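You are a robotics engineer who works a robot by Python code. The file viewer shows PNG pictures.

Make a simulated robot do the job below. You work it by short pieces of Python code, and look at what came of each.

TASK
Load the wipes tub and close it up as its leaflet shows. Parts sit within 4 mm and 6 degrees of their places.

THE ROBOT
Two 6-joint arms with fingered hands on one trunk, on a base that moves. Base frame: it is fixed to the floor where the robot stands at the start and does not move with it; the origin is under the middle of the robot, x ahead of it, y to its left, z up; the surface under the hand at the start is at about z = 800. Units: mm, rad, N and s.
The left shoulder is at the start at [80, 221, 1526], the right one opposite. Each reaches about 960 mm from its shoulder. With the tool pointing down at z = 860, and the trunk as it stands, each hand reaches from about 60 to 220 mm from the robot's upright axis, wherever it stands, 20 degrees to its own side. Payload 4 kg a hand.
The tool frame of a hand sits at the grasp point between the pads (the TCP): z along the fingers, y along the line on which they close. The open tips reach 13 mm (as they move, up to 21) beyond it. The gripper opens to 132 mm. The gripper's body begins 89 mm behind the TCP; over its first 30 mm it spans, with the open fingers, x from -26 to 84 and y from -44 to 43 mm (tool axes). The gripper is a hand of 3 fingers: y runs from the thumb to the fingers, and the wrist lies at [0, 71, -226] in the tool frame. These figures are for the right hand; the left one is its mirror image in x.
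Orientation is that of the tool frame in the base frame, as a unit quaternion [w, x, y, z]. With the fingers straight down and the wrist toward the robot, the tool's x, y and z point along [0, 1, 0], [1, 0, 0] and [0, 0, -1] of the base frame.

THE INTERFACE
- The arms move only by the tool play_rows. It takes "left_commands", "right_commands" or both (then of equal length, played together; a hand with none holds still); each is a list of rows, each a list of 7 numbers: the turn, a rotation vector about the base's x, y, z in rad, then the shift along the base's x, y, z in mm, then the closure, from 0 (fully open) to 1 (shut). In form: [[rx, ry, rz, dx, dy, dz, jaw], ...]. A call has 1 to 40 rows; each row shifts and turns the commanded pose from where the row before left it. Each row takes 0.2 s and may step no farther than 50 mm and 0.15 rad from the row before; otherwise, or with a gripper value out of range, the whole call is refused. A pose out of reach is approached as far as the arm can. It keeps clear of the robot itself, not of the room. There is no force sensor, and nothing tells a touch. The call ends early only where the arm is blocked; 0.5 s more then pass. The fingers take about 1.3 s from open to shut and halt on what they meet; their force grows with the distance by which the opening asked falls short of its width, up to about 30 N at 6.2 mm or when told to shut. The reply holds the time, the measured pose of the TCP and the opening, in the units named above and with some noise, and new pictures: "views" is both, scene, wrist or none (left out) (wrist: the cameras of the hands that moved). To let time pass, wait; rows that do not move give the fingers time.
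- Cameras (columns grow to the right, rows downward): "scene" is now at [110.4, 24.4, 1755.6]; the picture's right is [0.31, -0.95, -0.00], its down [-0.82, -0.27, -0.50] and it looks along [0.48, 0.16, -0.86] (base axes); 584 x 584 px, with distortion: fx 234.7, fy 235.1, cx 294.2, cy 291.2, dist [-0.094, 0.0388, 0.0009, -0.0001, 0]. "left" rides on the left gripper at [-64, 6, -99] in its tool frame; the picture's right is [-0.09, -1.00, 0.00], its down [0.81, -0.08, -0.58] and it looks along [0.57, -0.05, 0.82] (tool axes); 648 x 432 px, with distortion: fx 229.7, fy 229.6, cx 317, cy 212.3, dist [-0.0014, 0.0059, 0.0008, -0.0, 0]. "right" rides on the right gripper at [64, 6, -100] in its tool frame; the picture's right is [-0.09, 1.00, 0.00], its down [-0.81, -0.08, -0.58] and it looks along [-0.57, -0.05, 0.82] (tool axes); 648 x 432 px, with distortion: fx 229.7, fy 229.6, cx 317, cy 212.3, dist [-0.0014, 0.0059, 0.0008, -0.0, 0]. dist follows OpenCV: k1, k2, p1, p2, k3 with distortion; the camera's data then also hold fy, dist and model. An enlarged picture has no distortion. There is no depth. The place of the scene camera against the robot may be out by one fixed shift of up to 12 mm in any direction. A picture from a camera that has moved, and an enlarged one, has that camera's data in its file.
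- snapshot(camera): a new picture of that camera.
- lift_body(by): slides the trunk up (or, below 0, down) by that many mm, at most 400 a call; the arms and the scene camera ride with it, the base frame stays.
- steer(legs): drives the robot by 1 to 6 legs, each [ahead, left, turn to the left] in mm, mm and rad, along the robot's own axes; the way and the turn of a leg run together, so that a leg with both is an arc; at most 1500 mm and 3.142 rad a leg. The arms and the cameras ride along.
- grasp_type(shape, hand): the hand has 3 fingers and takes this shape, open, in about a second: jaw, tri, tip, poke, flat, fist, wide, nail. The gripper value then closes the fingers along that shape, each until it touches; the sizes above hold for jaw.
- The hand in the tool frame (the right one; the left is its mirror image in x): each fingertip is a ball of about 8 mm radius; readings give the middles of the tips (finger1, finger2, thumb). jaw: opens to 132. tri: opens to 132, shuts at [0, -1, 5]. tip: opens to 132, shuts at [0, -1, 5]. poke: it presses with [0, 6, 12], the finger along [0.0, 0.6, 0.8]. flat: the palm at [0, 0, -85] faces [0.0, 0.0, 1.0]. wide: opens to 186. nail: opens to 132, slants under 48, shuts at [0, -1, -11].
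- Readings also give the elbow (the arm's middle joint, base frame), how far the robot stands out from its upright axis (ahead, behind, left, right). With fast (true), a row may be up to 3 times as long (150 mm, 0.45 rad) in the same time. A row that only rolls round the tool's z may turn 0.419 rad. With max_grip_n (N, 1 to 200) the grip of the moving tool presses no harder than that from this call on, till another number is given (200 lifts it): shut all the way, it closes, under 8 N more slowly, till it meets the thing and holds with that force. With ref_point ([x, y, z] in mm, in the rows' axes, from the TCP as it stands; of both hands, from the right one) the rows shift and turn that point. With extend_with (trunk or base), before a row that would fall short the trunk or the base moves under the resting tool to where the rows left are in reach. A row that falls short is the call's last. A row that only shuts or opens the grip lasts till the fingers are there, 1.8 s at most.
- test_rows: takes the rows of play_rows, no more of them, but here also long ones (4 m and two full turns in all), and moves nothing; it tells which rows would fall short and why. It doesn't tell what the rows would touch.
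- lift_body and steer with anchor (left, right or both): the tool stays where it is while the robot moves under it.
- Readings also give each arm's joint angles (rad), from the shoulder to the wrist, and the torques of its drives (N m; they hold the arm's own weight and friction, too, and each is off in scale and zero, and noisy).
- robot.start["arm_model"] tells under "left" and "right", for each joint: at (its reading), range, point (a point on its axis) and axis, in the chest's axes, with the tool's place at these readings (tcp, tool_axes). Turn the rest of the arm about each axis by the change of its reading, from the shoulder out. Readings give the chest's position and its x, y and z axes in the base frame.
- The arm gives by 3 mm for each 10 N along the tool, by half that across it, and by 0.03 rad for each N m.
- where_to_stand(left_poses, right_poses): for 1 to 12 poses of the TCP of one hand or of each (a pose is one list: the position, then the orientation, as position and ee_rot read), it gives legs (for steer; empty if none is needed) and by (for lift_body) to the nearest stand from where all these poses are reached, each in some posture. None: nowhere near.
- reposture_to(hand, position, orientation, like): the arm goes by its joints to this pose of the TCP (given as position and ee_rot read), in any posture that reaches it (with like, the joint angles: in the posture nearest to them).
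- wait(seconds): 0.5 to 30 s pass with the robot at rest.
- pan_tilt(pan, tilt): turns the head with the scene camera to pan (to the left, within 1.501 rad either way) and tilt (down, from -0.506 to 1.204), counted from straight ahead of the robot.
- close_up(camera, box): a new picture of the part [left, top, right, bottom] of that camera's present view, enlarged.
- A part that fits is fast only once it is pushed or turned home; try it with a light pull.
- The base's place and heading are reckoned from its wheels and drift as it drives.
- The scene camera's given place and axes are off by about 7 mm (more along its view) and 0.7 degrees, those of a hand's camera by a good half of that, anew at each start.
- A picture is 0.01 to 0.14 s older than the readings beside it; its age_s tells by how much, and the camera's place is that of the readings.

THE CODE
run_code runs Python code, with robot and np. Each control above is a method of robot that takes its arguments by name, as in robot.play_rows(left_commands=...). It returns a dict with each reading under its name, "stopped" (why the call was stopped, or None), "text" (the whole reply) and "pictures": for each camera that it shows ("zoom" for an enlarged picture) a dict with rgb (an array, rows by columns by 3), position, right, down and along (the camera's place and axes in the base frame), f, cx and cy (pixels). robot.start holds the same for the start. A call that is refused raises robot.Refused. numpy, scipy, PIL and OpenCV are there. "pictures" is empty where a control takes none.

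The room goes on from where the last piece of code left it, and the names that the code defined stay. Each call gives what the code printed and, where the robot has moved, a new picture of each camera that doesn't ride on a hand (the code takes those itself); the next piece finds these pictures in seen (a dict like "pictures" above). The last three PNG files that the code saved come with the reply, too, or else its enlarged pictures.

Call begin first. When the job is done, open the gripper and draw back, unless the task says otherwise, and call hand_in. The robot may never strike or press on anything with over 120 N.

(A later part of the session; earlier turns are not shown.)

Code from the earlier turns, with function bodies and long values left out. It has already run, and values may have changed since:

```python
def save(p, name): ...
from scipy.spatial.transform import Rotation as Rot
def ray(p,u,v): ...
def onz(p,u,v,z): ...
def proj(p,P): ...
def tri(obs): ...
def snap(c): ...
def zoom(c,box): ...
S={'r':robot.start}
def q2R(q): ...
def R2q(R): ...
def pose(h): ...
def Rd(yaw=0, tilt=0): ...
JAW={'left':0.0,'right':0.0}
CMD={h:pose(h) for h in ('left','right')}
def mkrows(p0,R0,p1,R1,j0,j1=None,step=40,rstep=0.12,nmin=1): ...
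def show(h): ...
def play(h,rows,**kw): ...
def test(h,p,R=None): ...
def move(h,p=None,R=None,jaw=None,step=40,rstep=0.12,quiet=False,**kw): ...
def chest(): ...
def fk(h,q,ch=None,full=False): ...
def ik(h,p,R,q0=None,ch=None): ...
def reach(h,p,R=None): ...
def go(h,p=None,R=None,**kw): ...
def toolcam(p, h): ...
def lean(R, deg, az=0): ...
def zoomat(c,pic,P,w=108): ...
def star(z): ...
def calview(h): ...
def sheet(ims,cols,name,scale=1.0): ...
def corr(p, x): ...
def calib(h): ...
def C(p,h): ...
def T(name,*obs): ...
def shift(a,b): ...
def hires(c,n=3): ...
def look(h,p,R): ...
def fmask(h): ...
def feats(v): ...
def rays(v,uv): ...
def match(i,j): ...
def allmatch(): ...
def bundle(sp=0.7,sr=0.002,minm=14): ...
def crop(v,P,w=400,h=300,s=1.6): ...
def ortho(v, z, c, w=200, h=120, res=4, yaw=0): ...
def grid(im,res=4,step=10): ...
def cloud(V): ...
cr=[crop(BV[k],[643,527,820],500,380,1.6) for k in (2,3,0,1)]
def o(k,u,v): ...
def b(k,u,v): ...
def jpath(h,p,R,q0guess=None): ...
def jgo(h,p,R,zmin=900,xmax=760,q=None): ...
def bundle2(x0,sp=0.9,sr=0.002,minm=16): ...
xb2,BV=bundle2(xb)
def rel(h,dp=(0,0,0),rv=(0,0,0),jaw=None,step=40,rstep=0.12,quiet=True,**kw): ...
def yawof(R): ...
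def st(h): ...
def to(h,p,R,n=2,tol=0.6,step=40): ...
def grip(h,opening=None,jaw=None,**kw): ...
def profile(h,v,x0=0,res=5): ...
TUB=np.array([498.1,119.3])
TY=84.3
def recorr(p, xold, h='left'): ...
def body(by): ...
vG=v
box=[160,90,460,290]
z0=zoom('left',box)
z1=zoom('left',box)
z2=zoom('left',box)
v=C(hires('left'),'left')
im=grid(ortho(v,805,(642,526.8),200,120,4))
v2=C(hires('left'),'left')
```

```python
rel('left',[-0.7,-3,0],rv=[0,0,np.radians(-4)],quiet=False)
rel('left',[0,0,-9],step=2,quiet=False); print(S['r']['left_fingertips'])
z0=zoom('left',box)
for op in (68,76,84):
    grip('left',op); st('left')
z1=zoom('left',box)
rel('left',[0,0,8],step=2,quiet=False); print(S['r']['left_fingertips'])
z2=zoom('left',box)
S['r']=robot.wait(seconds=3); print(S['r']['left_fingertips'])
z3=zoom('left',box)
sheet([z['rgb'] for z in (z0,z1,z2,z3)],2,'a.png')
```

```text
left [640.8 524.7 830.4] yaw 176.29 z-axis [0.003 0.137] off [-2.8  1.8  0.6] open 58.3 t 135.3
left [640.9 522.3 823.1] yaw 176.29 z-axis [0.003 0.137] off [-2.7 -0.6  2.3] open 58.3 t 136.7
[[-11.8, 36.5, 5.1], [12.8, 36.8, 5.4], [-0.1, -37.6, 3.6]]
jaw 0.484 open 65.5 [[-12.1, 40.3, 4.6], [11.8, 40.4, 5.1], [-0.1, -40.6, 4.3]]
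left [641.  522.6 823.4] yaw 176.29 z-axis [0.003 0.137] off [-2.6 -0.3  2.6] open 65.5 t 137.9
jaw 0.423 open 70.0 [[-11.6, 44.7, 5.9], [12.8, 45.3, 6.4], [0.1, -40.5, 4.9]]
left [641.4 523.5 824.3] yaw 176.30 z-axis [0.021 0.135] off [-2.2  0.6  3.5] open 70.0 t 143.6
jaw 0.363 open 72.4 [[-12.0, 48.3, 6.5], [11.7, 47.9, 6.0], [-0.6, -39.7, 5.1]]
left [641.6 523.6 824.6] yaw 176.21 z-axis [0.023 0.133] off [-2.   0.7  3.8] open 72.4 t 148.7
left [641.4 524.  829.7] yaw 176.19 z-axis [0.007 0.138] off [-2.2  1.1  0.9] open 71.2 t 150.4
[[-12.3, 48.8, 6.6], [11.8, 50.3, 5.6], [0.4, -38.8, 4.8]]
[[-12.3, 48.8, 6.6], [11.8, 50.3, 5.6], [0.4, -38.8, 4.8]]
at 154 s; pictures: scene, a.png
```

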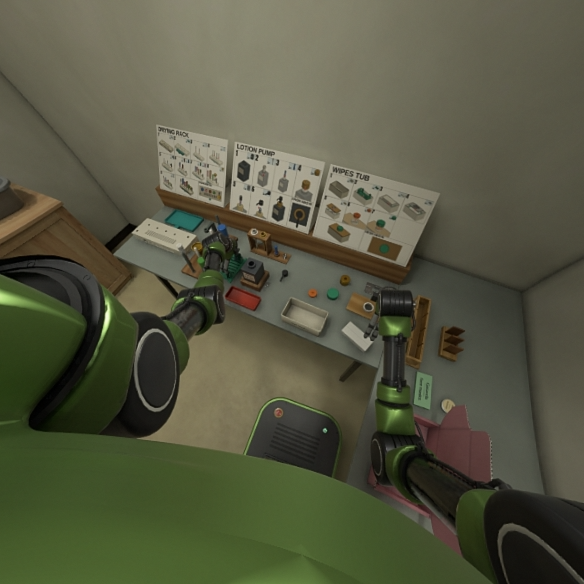

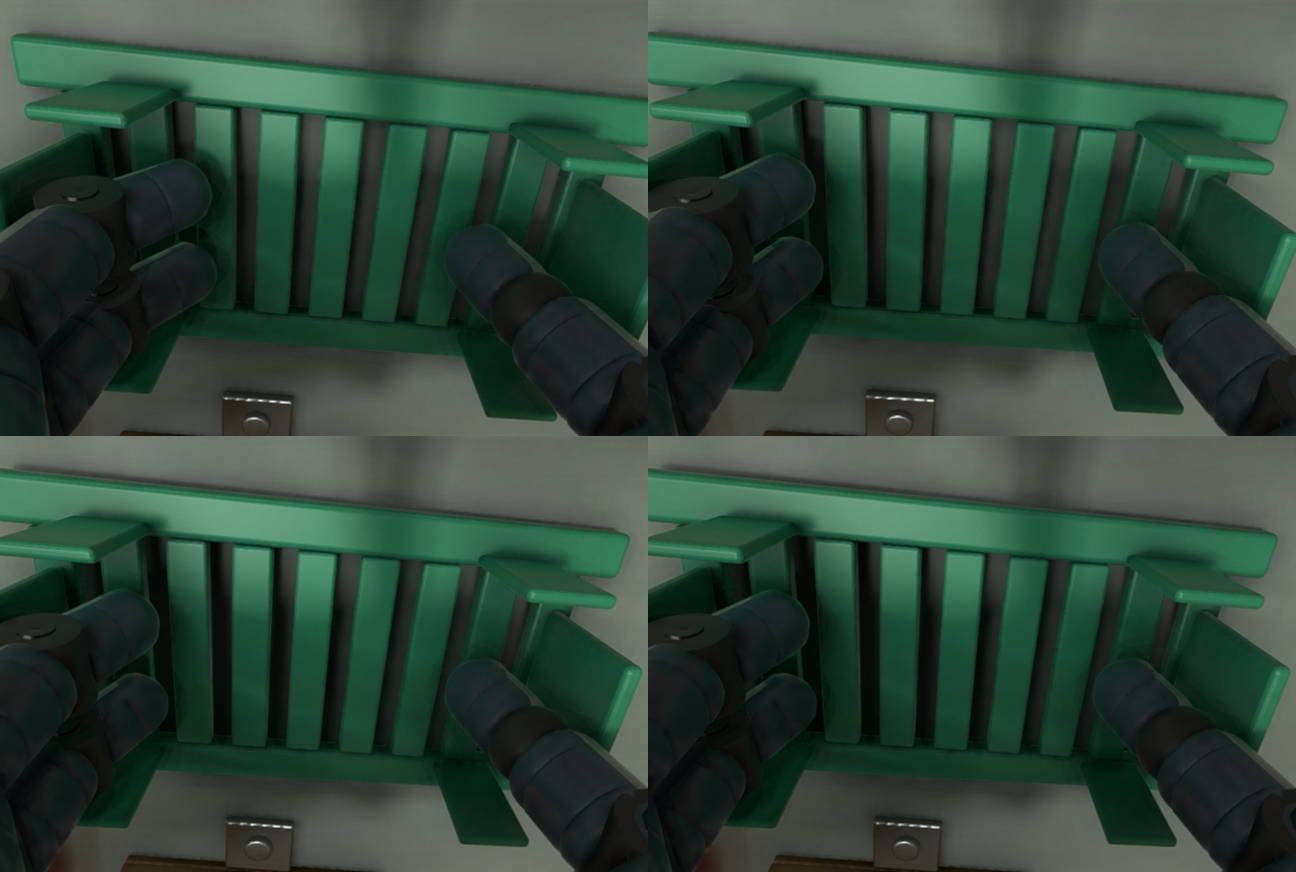

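```python
v=C(hires('left'),'left'); save(dict(rgb=v['rgb'][200:1000,200:1700]),'a.png')
save(zoom('scene',[210,235,260,285]),'b.png')
pr=snap('right'); save(zoomat('right',pr,[642,526,820],60),'c.png')
```

```text
at 158 s; pictures: a.png, b.png, c.png
```

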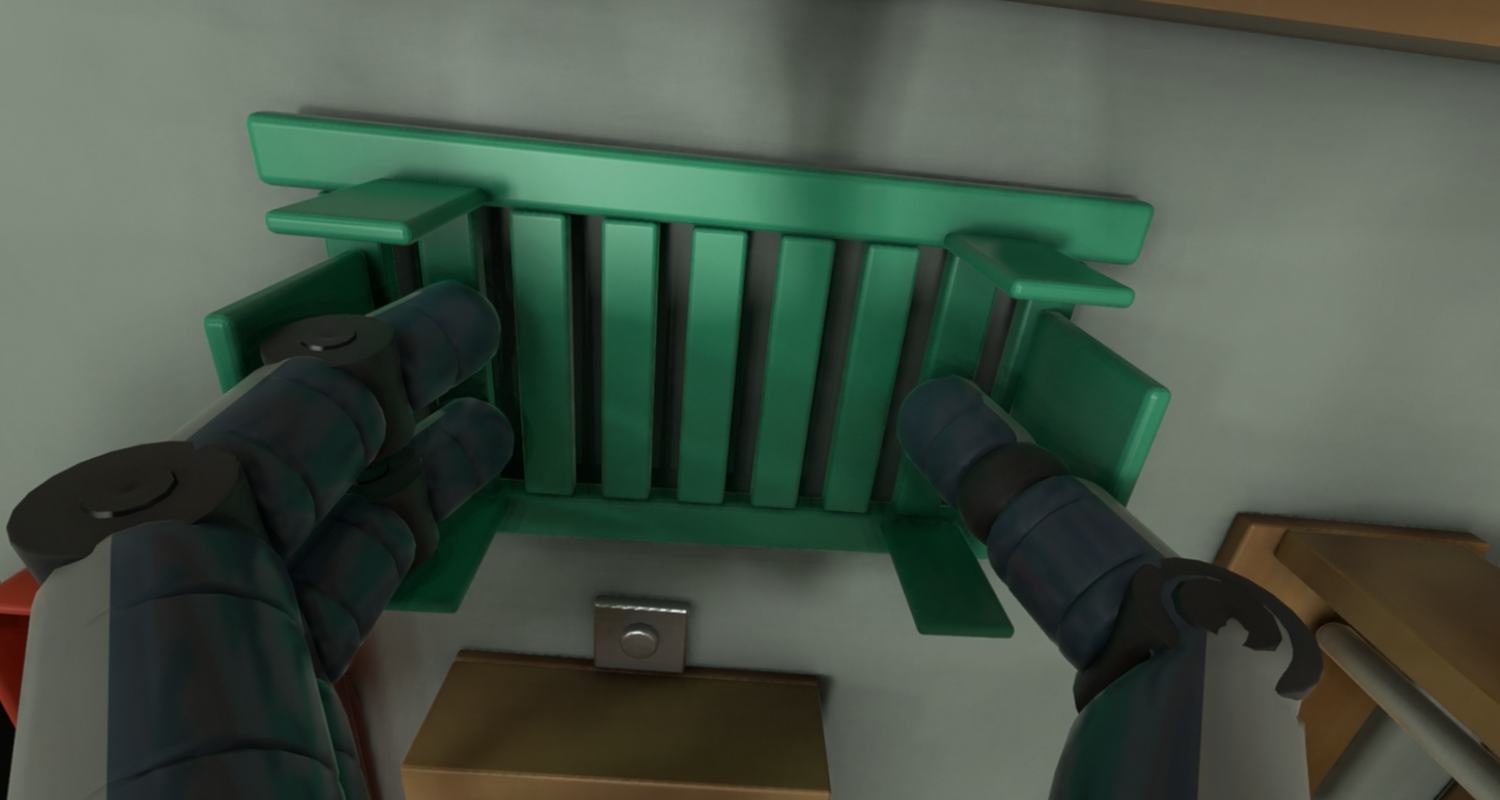

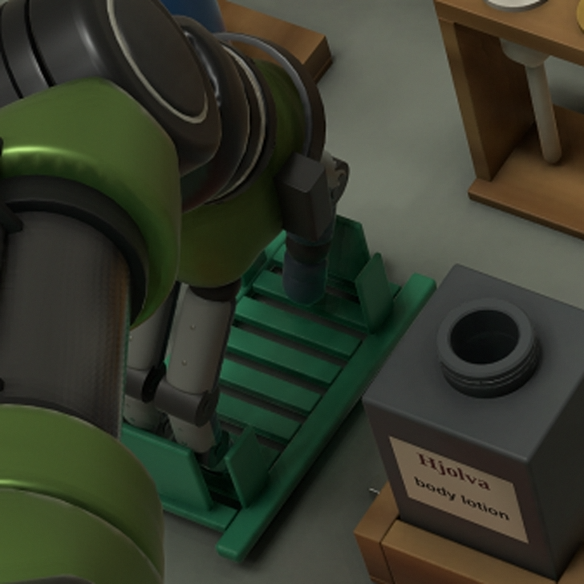

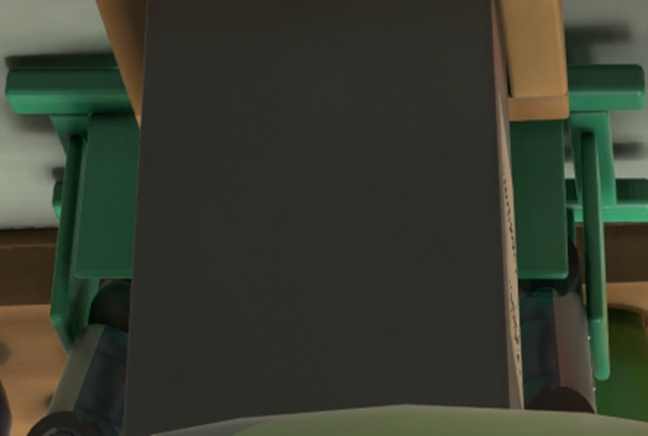

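```python
rel('left',[0,0,-5.5],step=2,quiet=False)
grip('left',56)
rel('left',[0,0,60],step=10,quiet=False)
save(snap('left'),'b.png')
def shape(h,s):
    r=robot.grasp_type(shape=s,hand=h); S['r']=r; JAW[h]=0.0; print(s,r[h+'_opening'],r[h+'_fingertips'])
# try the shapes on the free right hand
ims=[]
for s,js in (('wide',(0.3,0.5)),('flat',(0.0,0.25)),('tip',(0.3,)),('nail',(0.3,))):
    shape('right',s)
    for j in js:
        grip('right',jaw=j); ims.append(snap('right')['rgb'])
shape('right','jaw')
sheet(ims,3,'a.png')
```

```text
left [641.4 522.9 825.6] yaw 176.24 z-axis [0.014 0.137] off [-2.2  0.   2.3] open 70.6 t 161.2
jaw 0.575 open 46.3 [[-11.7, 32.5, 4.1], [11.8, 34.0, 5.3], [-0.3, -23.8, 1.3]]
left [641.8 523.9 884.1] yaw 176.27 z-axis [0.006 0.137] off [-1.8  1.   0.8] open 55.3 t 164.0
wide 182.2 [[12.5, 101.0, -11.9], [-12.6, 100.9, -12.2], [0.1, -100.2, -13.3]]
jaw 0.300 open 129.4 [[12.3, 73.5, 5.0], [-12.4, 73.2, 5.1], [-0.2, -74.2, 4.0]]
jaw 0.500 open 92.0 [[11.4, 54.5, 4.4], [-11.5, 53.5, 4.6], [0.2, -54.9, 3.5]]
flat 0.0 [[12.2, 22.9, 16.7], [-12.8, 23.5, 15.7], [0.1, 21.7, 2.5]]
jaw 0.000 open 0.0 [[12.0, 24.6, 16.4], [-12.8, 23.5, 15.7], [0.1, 21.7, 2.5]]
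jaw 0.250 open 0.0 [[12.0, 22.7, 15.6], [-11.7, 22.9, 15.5], [0.1, 21.7, 2.5]]
tip 131.2 [[11.1, 71.3, 7.0], [-12.0, 70.1, 7.2], [0.2, -73.0, 5.6]]
jaw 0.300 open 91.2 [[12.0, 54.3, 4.3], [-12.1, 53.7, 5.1], [0.4, -55.8, 3.8]]
nail 130.2 [[12.0, 73.3, 5.8], [-11.8, 73.4, 4.7], [0.0, -73.5, 3.7]]
jaw 0.300 open 91.8 [[11.9, 54.5, 6.0], [-12.6, 53.8, 5.2], [-1.1, -54.6, 3.5]]
jaw 131.8 [[12.0, 73.7, 5.4], [-12.1, 74.1, 4.9], [-0.2, -74.9, 4.2]]
at 180 s; pictures: scene, b.png, a.png
```

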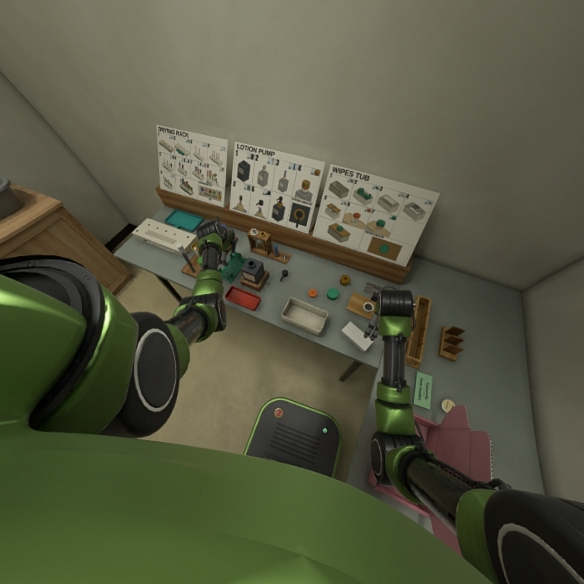

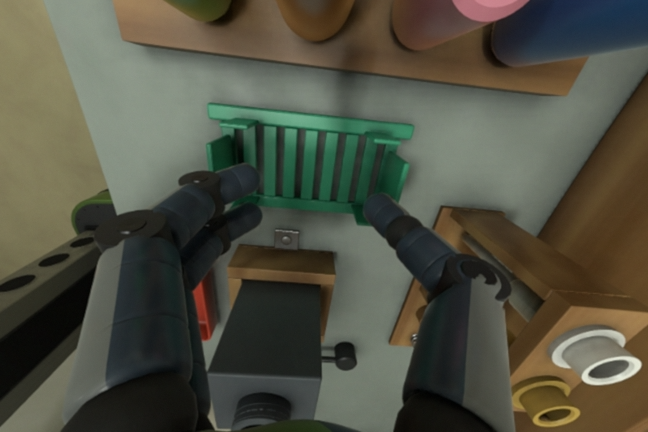

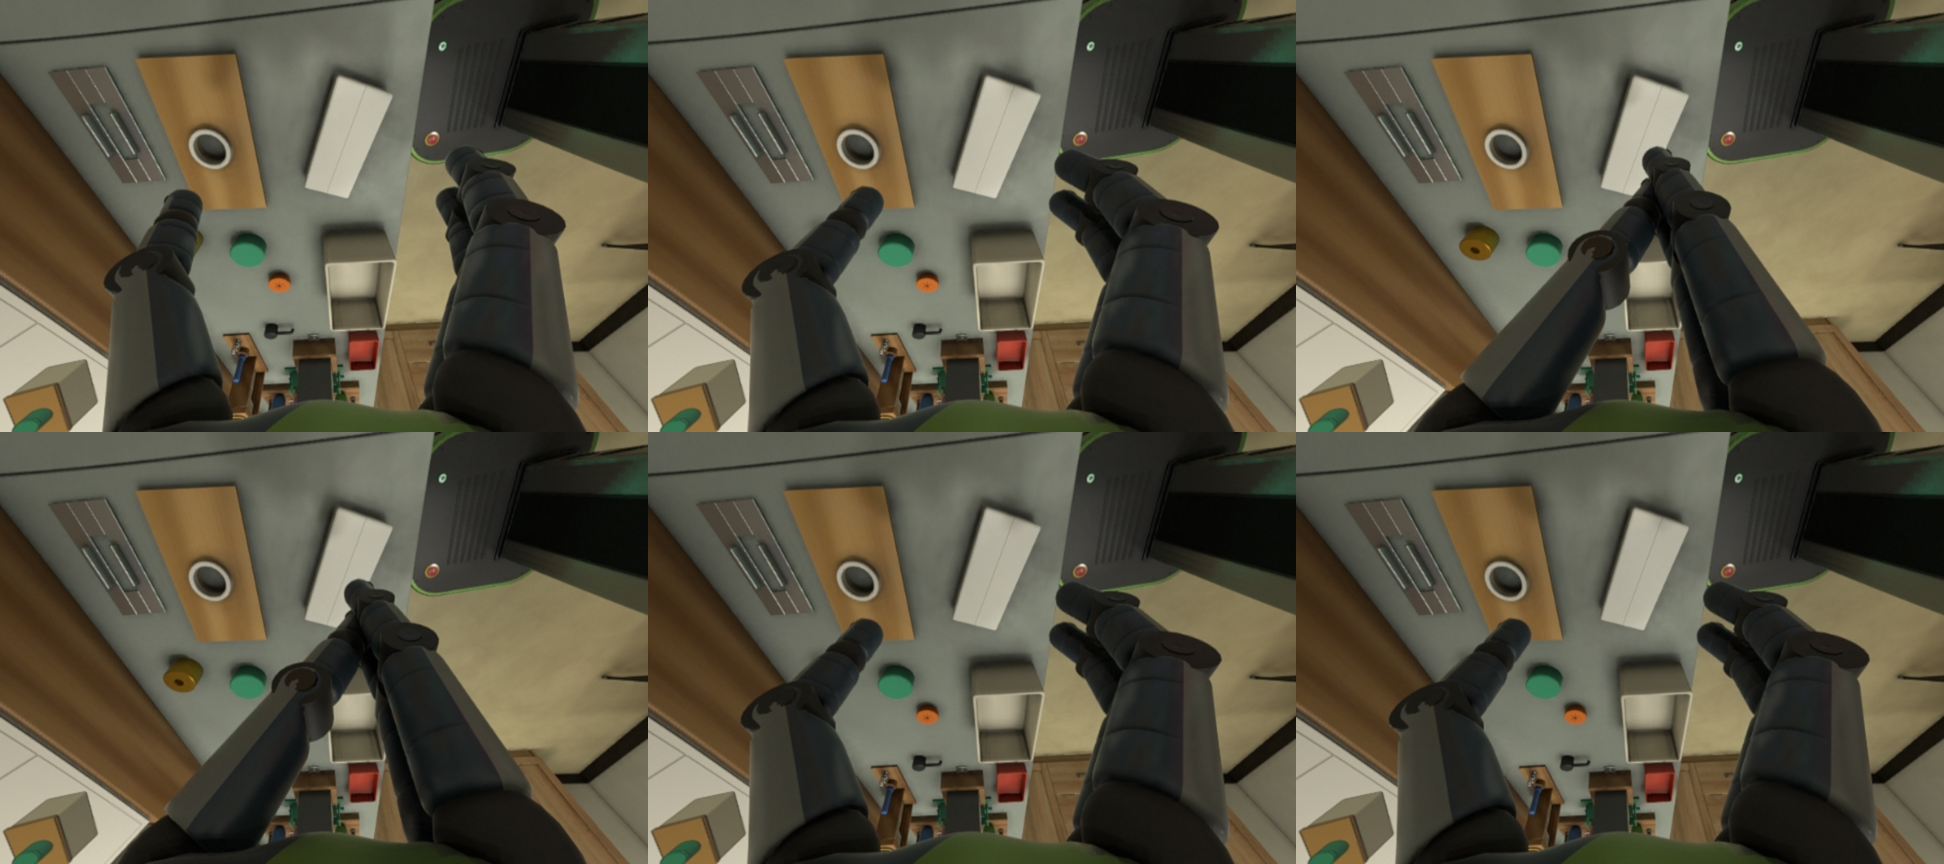

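```python
def gripw(h,opening,**kw): grip(h,jaw=float(1-opening/185.5),**kw)
to('left',[641.7,524,890],lean(Rd(177),2,87))
shape('left','wide'); gripw('left',150)
S['r']=robot.wait(seconds=0.5)
v=C(hires('left'),'left')
sheet([grid(ortho(v,805,(641.7,524),200,120,4,-3)),grid(ortho(v,841,(641.7,524),200,120,4,-3))],2,'a.png')
```

```text
left [640.8 525.7 891.2] yaw 176.77 z-axis [-0.007  0.043] off [-2.5  2.6  1. ] open 55.3 t 182.2
wide 181.2 [[-12.3, 98.6, -10.9], [11.5, 99.3, -10.9], [0.1, -100.6, -13.6]]
jaw 0.191 open 152.3 [[-11.4, 83.1, -0.2], [12.5, 83.3, -0.1], [-0.3, -84.5, -0.7]]
at 185 s; pictures: scene, a.png
```

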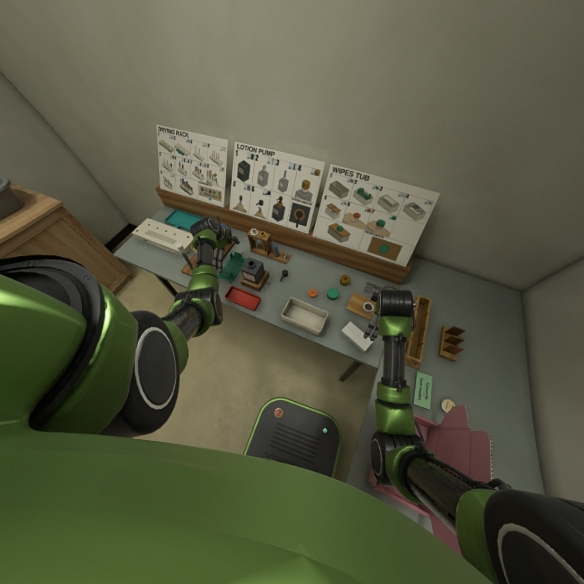

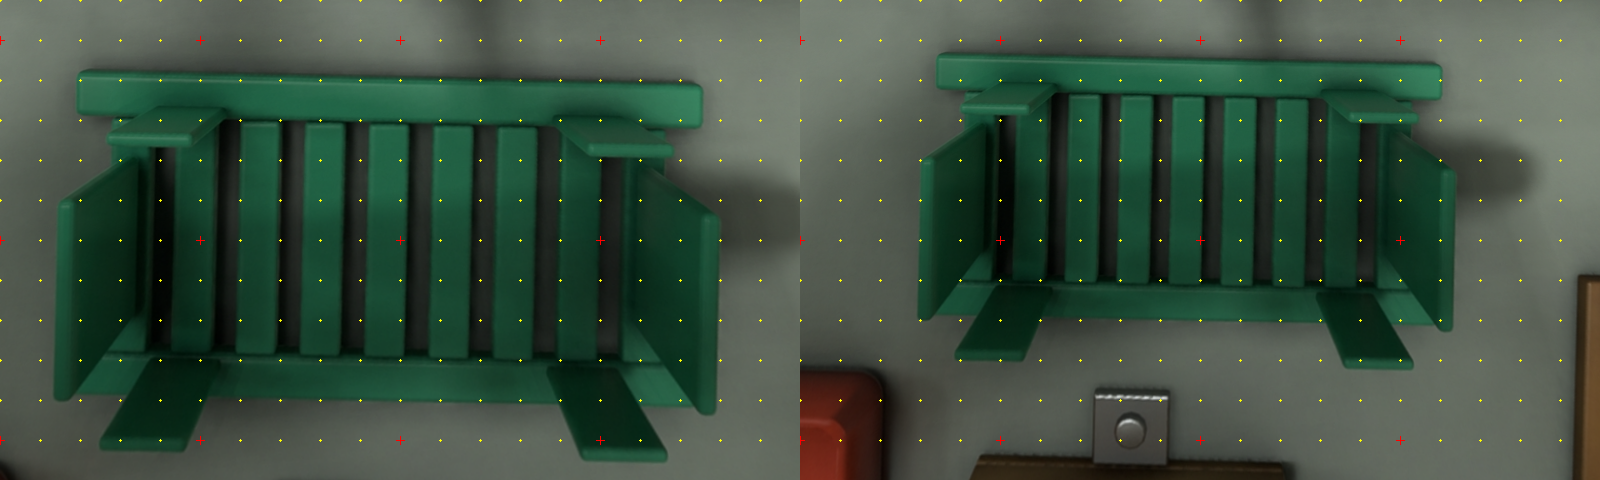

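```python
gripw('left',144)
to('left',[639.2,524.2,868],lean(Rd(175.7),2,86))
pm,_=pose('left'); rel('left',[0,0,842.5-pm[2]],step=5,quiet=False)
z0=zoom('left',[120,80,520,330])
ok=grip('left',jaw=1.0,max_grip_n=12); st('left')
z1=zoom('left',[120,80,520,330])
pr=snap('right'); zr=zoomat('right',pr,[640,524,830],72)
sheet([z0['rgb'],z1['rgb'],zr['rgb']],2,'a.png')
```

```text
jaw 0.224 open 147.0 [[-11.9, 80.1, 2.2], [11.9, 80.0, 2.6], [0.0, -81.0, 0.6]]
left [640.6 523.1 865.9] yaw 175.71 z-axis [0.001 0.037] off [-1.   0.8  1. ] open 146.5 t 188.0
left [638.9 523.8 842.9] yaw 175.71 z-axis [0.001 0.037] off [-2.7  1.5  1.4] open 146.5 t 189.5
jaw 1.000 open 128.4 [[-11.5, 70.8, 6.3], [12.0, 71.2, 5.0], [0.2, -74.8, 4.2]]
left [638.9 523.7 843.4] yaw 175.86 z-axis [0.006 0.038] off [-2.7  1.4  1.9] open 128.4 t 190.9
at 191 s; pictures: scene, a.png
```

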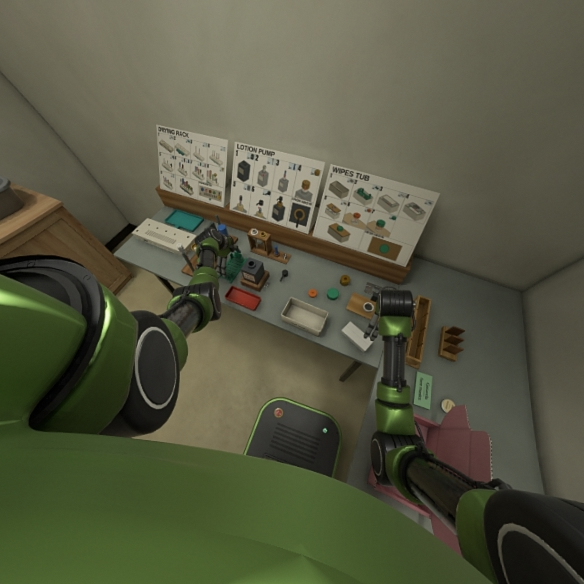

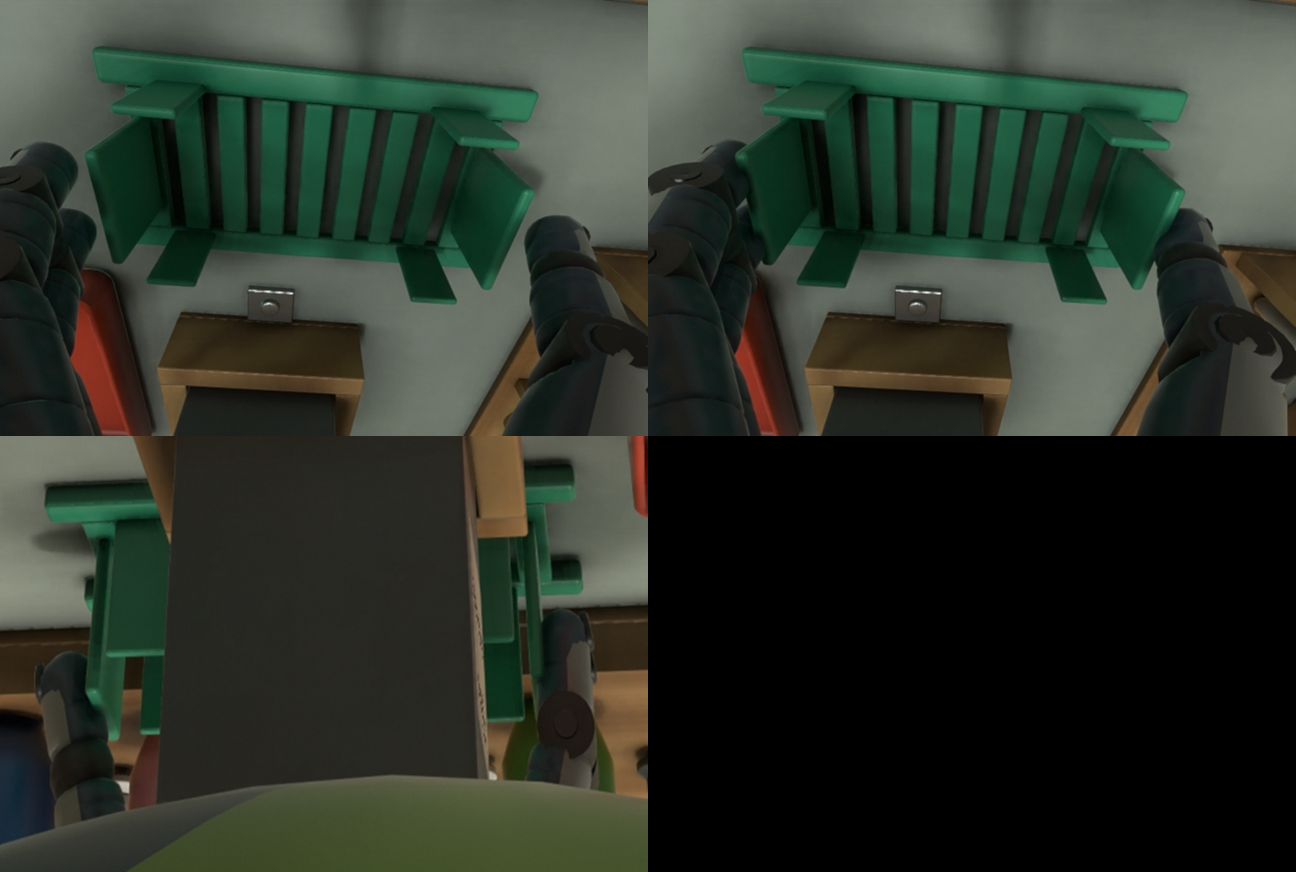

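```python
zrc=C(zr,'right'); p,R=pose('left')
tips=p+R.apply(S['r']['left_fingertips']); print(tips,proj(zrc,tips)+[0,436])
Rc=Rot.from_euler('z',-4.3,degrees=True)
for zt in (843,850):
    print(zt,proj(zrc,Rc.apply([[64.4,-20,0],[64.4,20,0],[-64.4,-20,0]])+[639,524.5,zt])+[0,436])
print('rail',proj(zrc,Rc.apply([[78,-40,0],[-78,-40,0],[78,-40,5],[-78,-40,5]])+[639,524.5,800])+[0,436])
rel('left',[0,0,12],step=3,quiet=False); print(S['r']['left_fingertips'])
z2=zoom('left',[120,80,520,330])
S['r']=robot.wait(seconds=3); print(S['r']['left_fingertips'])
z3=zoom('left',[120,80,520,330])
zr2=zoomat('right',pr,[640,524,830],72)
sheet([z2['rgb'],z3['rgb'],zr2['rgb']],2,'a.png')
```

```text
[[569.148 540.509 837.343]
 [567.05  517.067 837.74 ]
 [713.514 518.264 839.41 ]] [[558.632 673.883]
 [556.914 645.358]
 [ 61.023 688.244]]
843 [[ 83.577 677.357]
 [106.387 726.635]
 [533.595 658.953]]
850 [[ 81.163 707.086]
 [104.277 755.694]
 [535.574 688.854]]
rail [[ 41.178 480.825]
 [565.315 456.666]
 [ 39.244 499.86 ]
 [566.886 475.802]]
left [639.3 523.9 854.5] yaw 175.87 z-axis [0.001 0.037] off [-2.3  1.6  1. ] open 128.4 t 192.3
[[-11.5, 70.8, 6.3], [12.0, 71.2, 5.0], [0.2, -74.8, 4.2]]
[[-11.5, 70.8, 6.3], [12.1, 71.0, 7.1], [0.2, -74.8, 4.2]]
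at 195 s; pictures: scene, a.png
```

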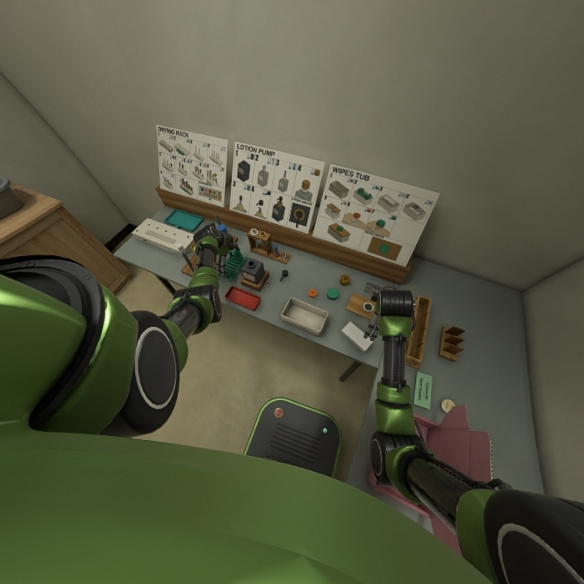

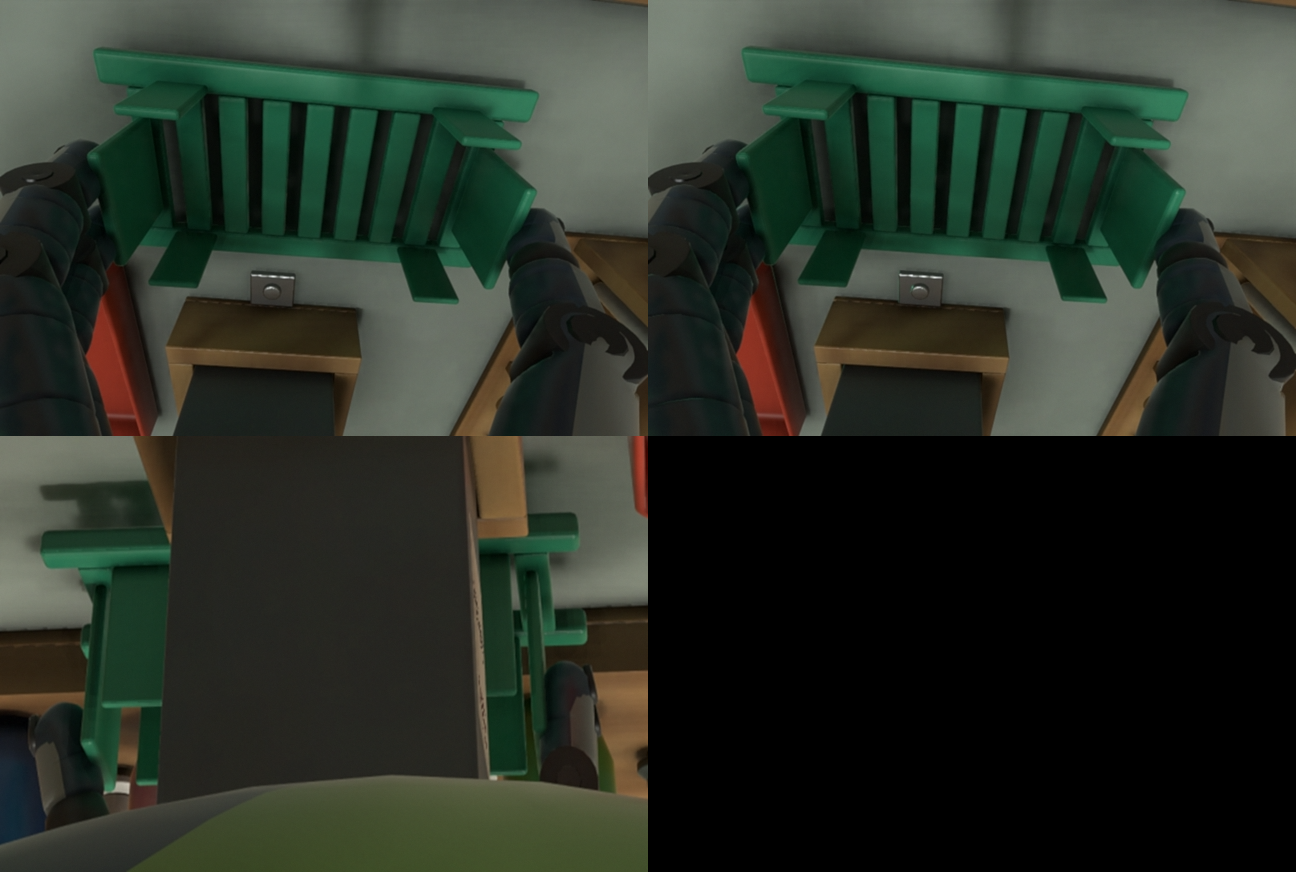

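```python
rel('left',[0,0,-12],step=3,quiet=False)
gripw('left',141)
rel('left',[0,0,4.5],step=2,quiet=False)
grip('left',jaw=1.0,max_grip_n=12); st('left')
z1=zoom('left',[120,80,520,330]); zr=zoomat('right',pr,[640,524,835],72)
rel('left',[0,0,10],step=3,quiet=False); print(S['r']['left_fingertips'])
S['r']=robot.wait(seconds=3); print(S['r']['left_fingertips'])
z3=zoom('left',[120,80,520,330])
zr2=zoomat('right',pr,[640,524,835],72)
sheet([z1['rgb'],z3['rgb'],zr['rgb'],zr2['rgb']],2,'a.png')
```

```text
left [639.3 523.2 842.7] yaw 175.87 z-axis [0.001 0.037] off [-2.3  0.9  1.2] open 129.1 t 196.4
jaw 0.240 open 144.0 [[-12.0, 77.7, 2.6], [12.1, 78.5, 3.3], [-0.1, -80.8, 1.8]]
left [637.3 524.2 845.6] yaw 176.03 z-axis [0.003 0.038] off [-4.3  1.9 -0.4] open 144.2 t 198.8
jaw 1.000 open 129.7 [[-12.1, 71.6, 5.5], [12.2, 71.8, 5.6], [-0.3, -73.7, 4.5]]
left [637.7 522.4 846.5] yaw 175.86 z-axis [0.006 0.038] off [-3.9  0.1  0.5] open 129.7 t 200.1
left [639.7 523.7 858.1] yaw 175.87 z-axis [0.003 0.038] off [-1.9  1.4  2.1] open 129.7 t 201.3
[[-12.5, 71.0, 6.6], [12.1, 70.3, 6.5], [-0.3, -73.7, 4.5]]
[[-12.5, 71.0, 6.6], [12.1, 70.3, 6.5], [-0.3, -73.7, 4.5]]
at 204 s; pictures: scene, a.png
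```

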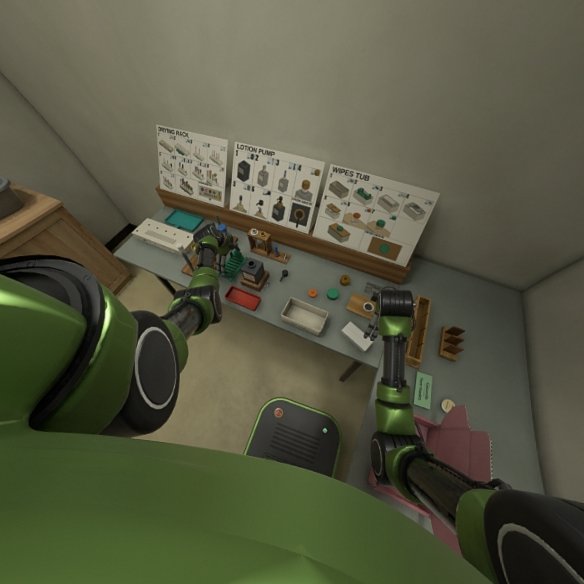

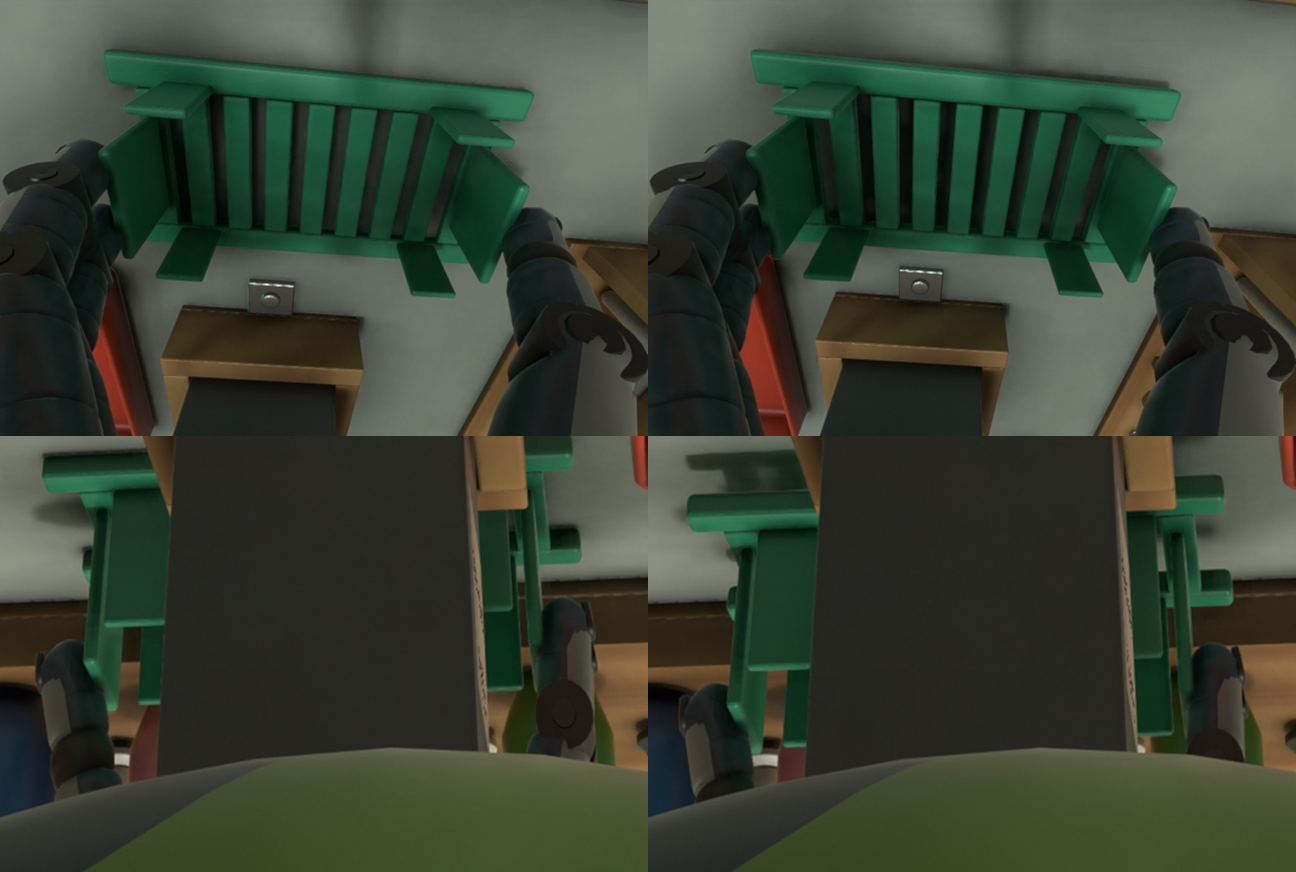

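```python
rel('left',[0,0,150],step=14,quiet=False)
p0,R0=CMD['left']; pm,Rm=pose('left')
dyaw=TY-yawof(Rm)%360
tgt=p0+np.r_[TUB,1000]-pm
go('left',tgt,Rot.from_euler('z',dyaw,degrees=True)*R0,step=22,rstep=0.08)
rel('left',[0,0,-75],step=12,quiet=False); print(S['r']['left_fingertips'])
S['r']=robot.wait(seconds=0.5)
v=C(hires('left'),'left'); zt=pose('left')[0][2]
save(dict(rgb=v['rgb'][100:1000,200:1700]),'a.png')
sheet([grid(ortho(v,zt-41.5,TUB,200,120,4,TY)),grid(ortho(v,862,TUB,200,120,4,TY))],2,'b.png')
```

```text
left [ 639.3  524.1 1005.7] yaw 175.87 z-axis [0.003 0.041] off [-2.3  1.8 -0.3] open 129.1 t 207.0
left pos [499.  120.2 998.9] err [-1.4  2.7 -1.4] rerr [-0.   0.4  0.3] open 128.3 t 212.2 stopped None
left [496.3 119.8 924.9] yaw 84.49 z-axis [ 0.03  -0.007] off [-4.1  2.3 -0.4] open 128.3 t 214.1
[[-12.5, 71.0, 6.6], [12.1, 70.3, 6.5], [0.1, -73.3, 3.7]]
at 215 s; pictures: scene, a.png, b.png
```

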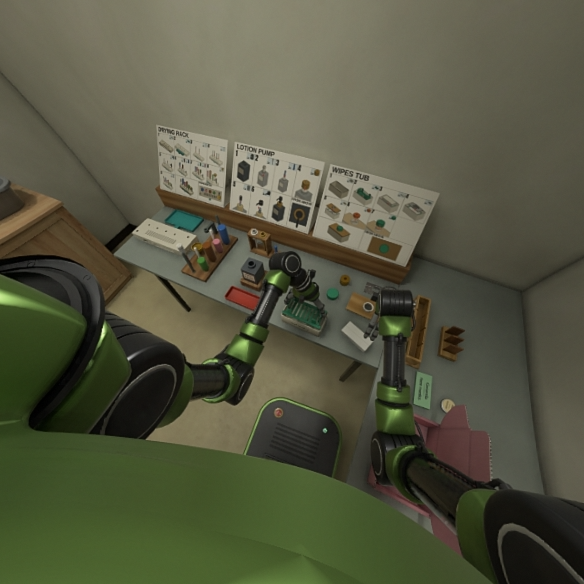

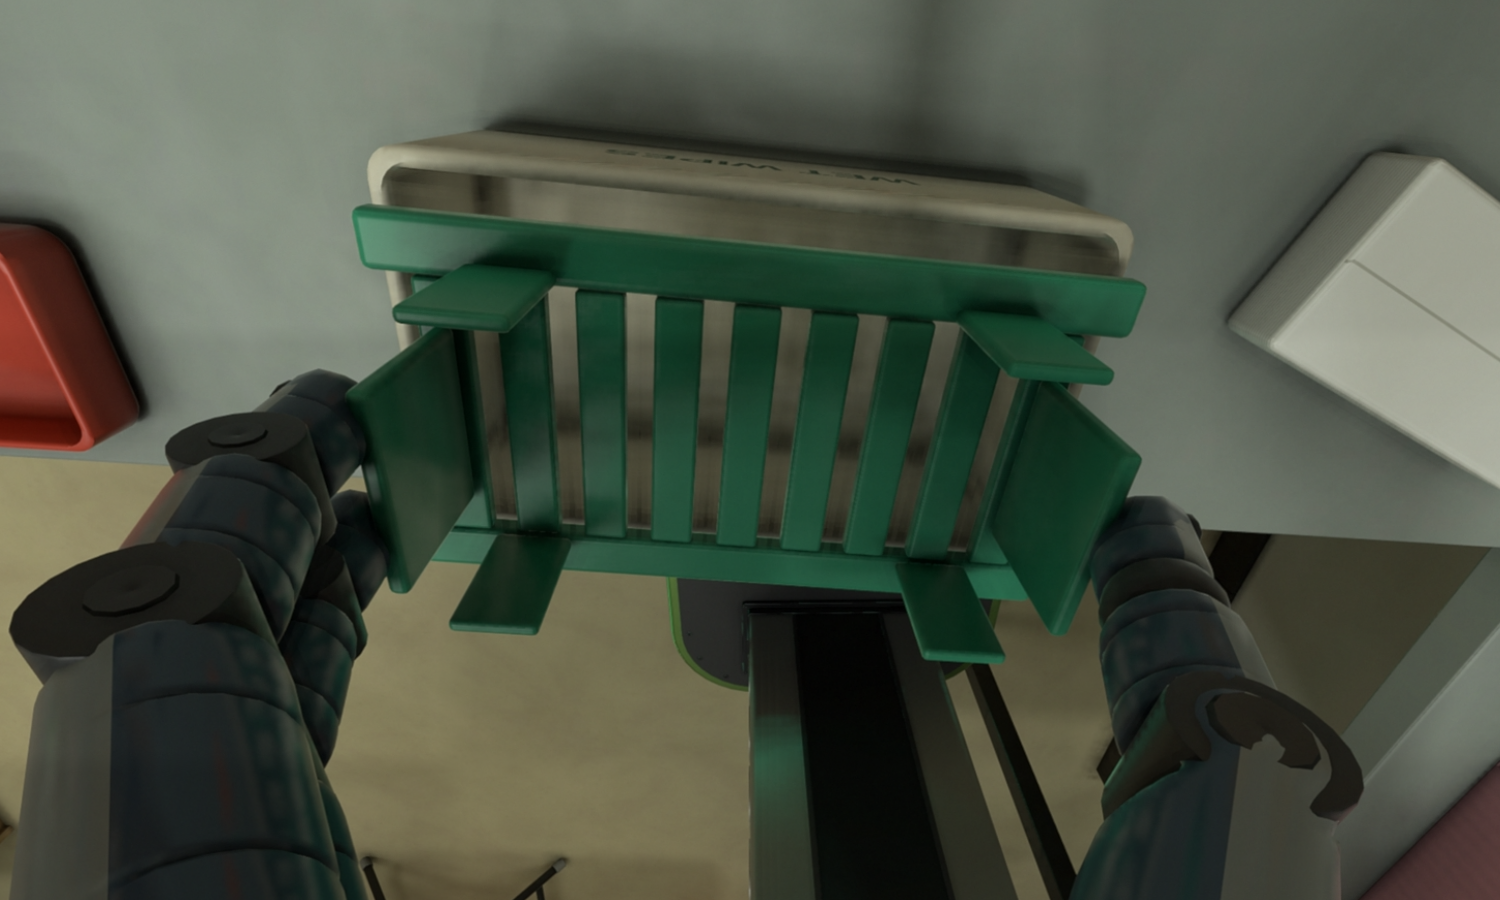

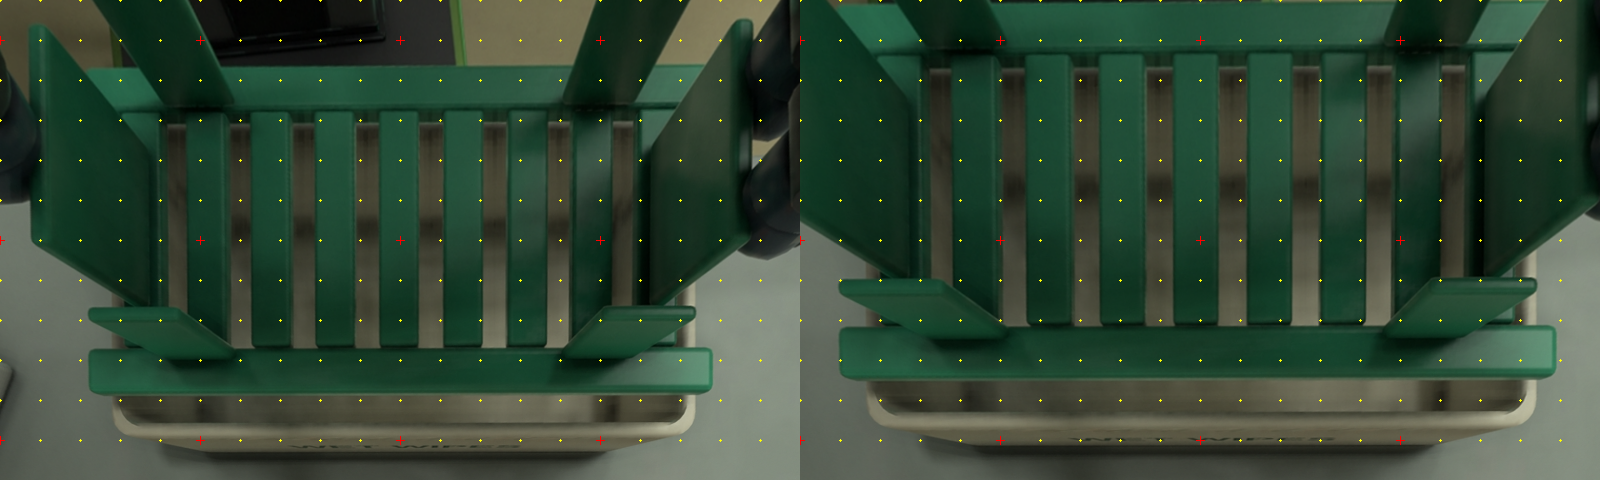

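```python
def ax(yaw): 
    ex=np.array([np.cos(np.radians(yaw)),np.sin(np.radians(yaw)),0]); return ex,np.array([-ex[1],ex[0],0])
ex,ey=ax(TY)
goal=pose('left')[0]+0.3*ex-3.3*ey
def down(h,xy,z,dz=4,gain=0.7,verbose=True):
    # step down to z, trimming sideways on the way
    while True:
        pm,_=pose(h); rem=z-pm[2]
        if rem>-0.6: break
        d=np.r_[gain*(np.array(xy[:2])-pm[:2]),max(rem,-dz)]
        zc=pm[2]
        rel(h,d,step=max(2,dz/2))
        if verbose: st(h)
        if pose(h)[0][2]>zc-0.25*abs(d[2]) and abs(d[2])>2.5: print('no descent'); break
rel('left',0.3*ex-3.3*ey,quiet=False)
down('left',goal,913,dz=6)
v=C(hires('left'),'left'); zt=pose('left')[0][2]
sheet([grid(ortho(v,zt-41.5,TUB,200,120,4,TY)),grid(ortho(v,862,TUB,200,120,4,TY))],2,'b.png')
pr=snap('right'); save(zoomat('right',pr,[498,119,870],110),'a.png'); print(goal)
```

```text
left [500.7 118.6 924.2] yaw 84.49 z-axis [ 0.03  -0.007] off [-3.   1.1 -1.1] open 128.3 t 215.2
left [501.2 121.7 920.4] yaw 84.38 z-axis [ 0.028 -0.005] off [-1.8  3.4  1.1] open 128.3 t 216.4
left [498.8 118.7 914.9] yaw 84.38 z-axis [ 0.028 -0.005] off [-3.   1.8  1.6] open 127.1 t 217.4
left [500.1 119.  911.3] yaw 84.38 z-axis [ 0.03  -0.007] off [-2.3  1.3 -0.1] open 127.1 t 218.2
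[499.613 119.771 924.8  ]
at 218 s; pictures: scene, b.png, a.png
```

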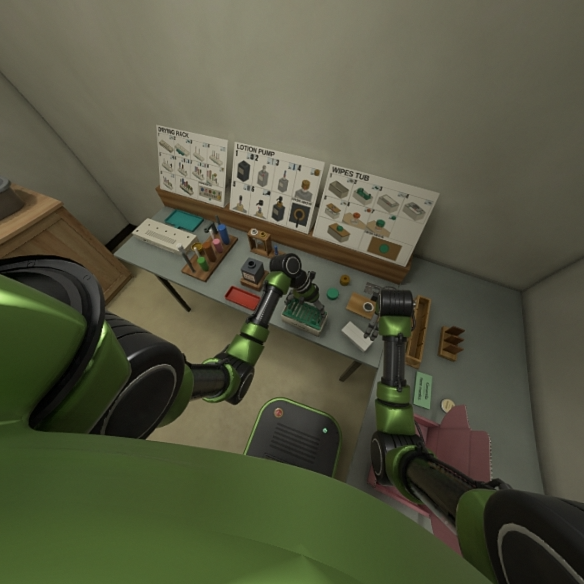

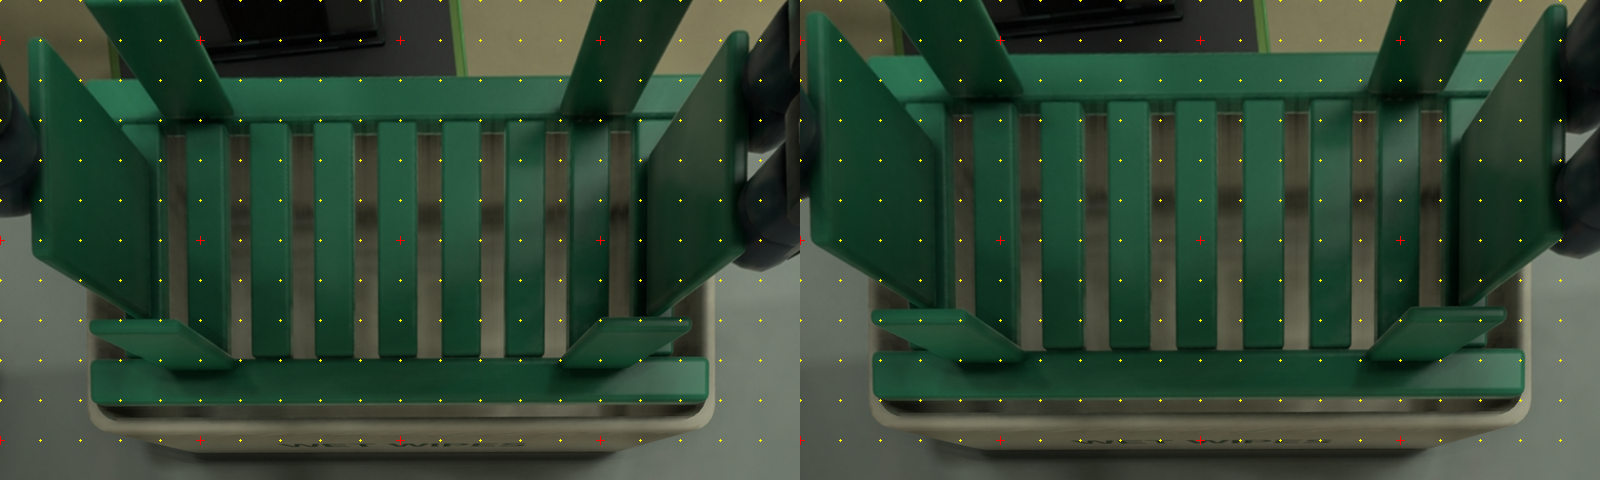

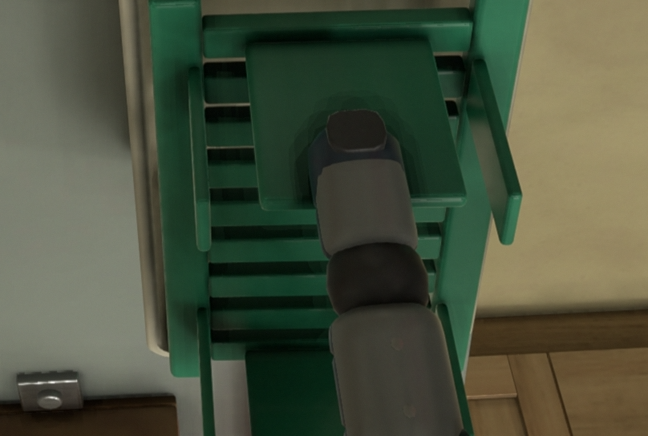

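```python
rel('left',[0,0,-12],step=2.5,quiet=False); print(S['r']['left_fingertips'])
z0=zoom('left',[90,50,550,340])
rel('left',[0,0,-24],step=3,quiet=False); print(S['r']['left_fingertips'])
z1=zoom('left',[90,50,550,340])
pr=snap('right'); zr=zoomat('right',pr,[493,60,862],80)
sheet([z0['rgb'],z1['rgb'],zr['rgb'],zoom('scene',[270,275,340,345])['rgb']],2,'a.png')
```

```text
left [499.5 119.1 897.3] yaw 84.27 z-axis [ 0.036 -0.008] off [-2.9  1.4 -2.1] open 126.9 t 219.8
[[-11.3, 69.4, 5.9], [12.5, 68.9, 4.7], [0.0, -74.7, 4.0]]
left [499.7 118.5 876. ] yaw 84.03 z-axis [ 0.038 -0.006] off [-2.7  0.8  0.6] open 127.0 t 222.0
[[-11.3, 69.4, 5.9], [12.5, 68.9, 4.7], [0.0, -74.7, 4.0]]
at 222 s; pictures: scene, a.png
```

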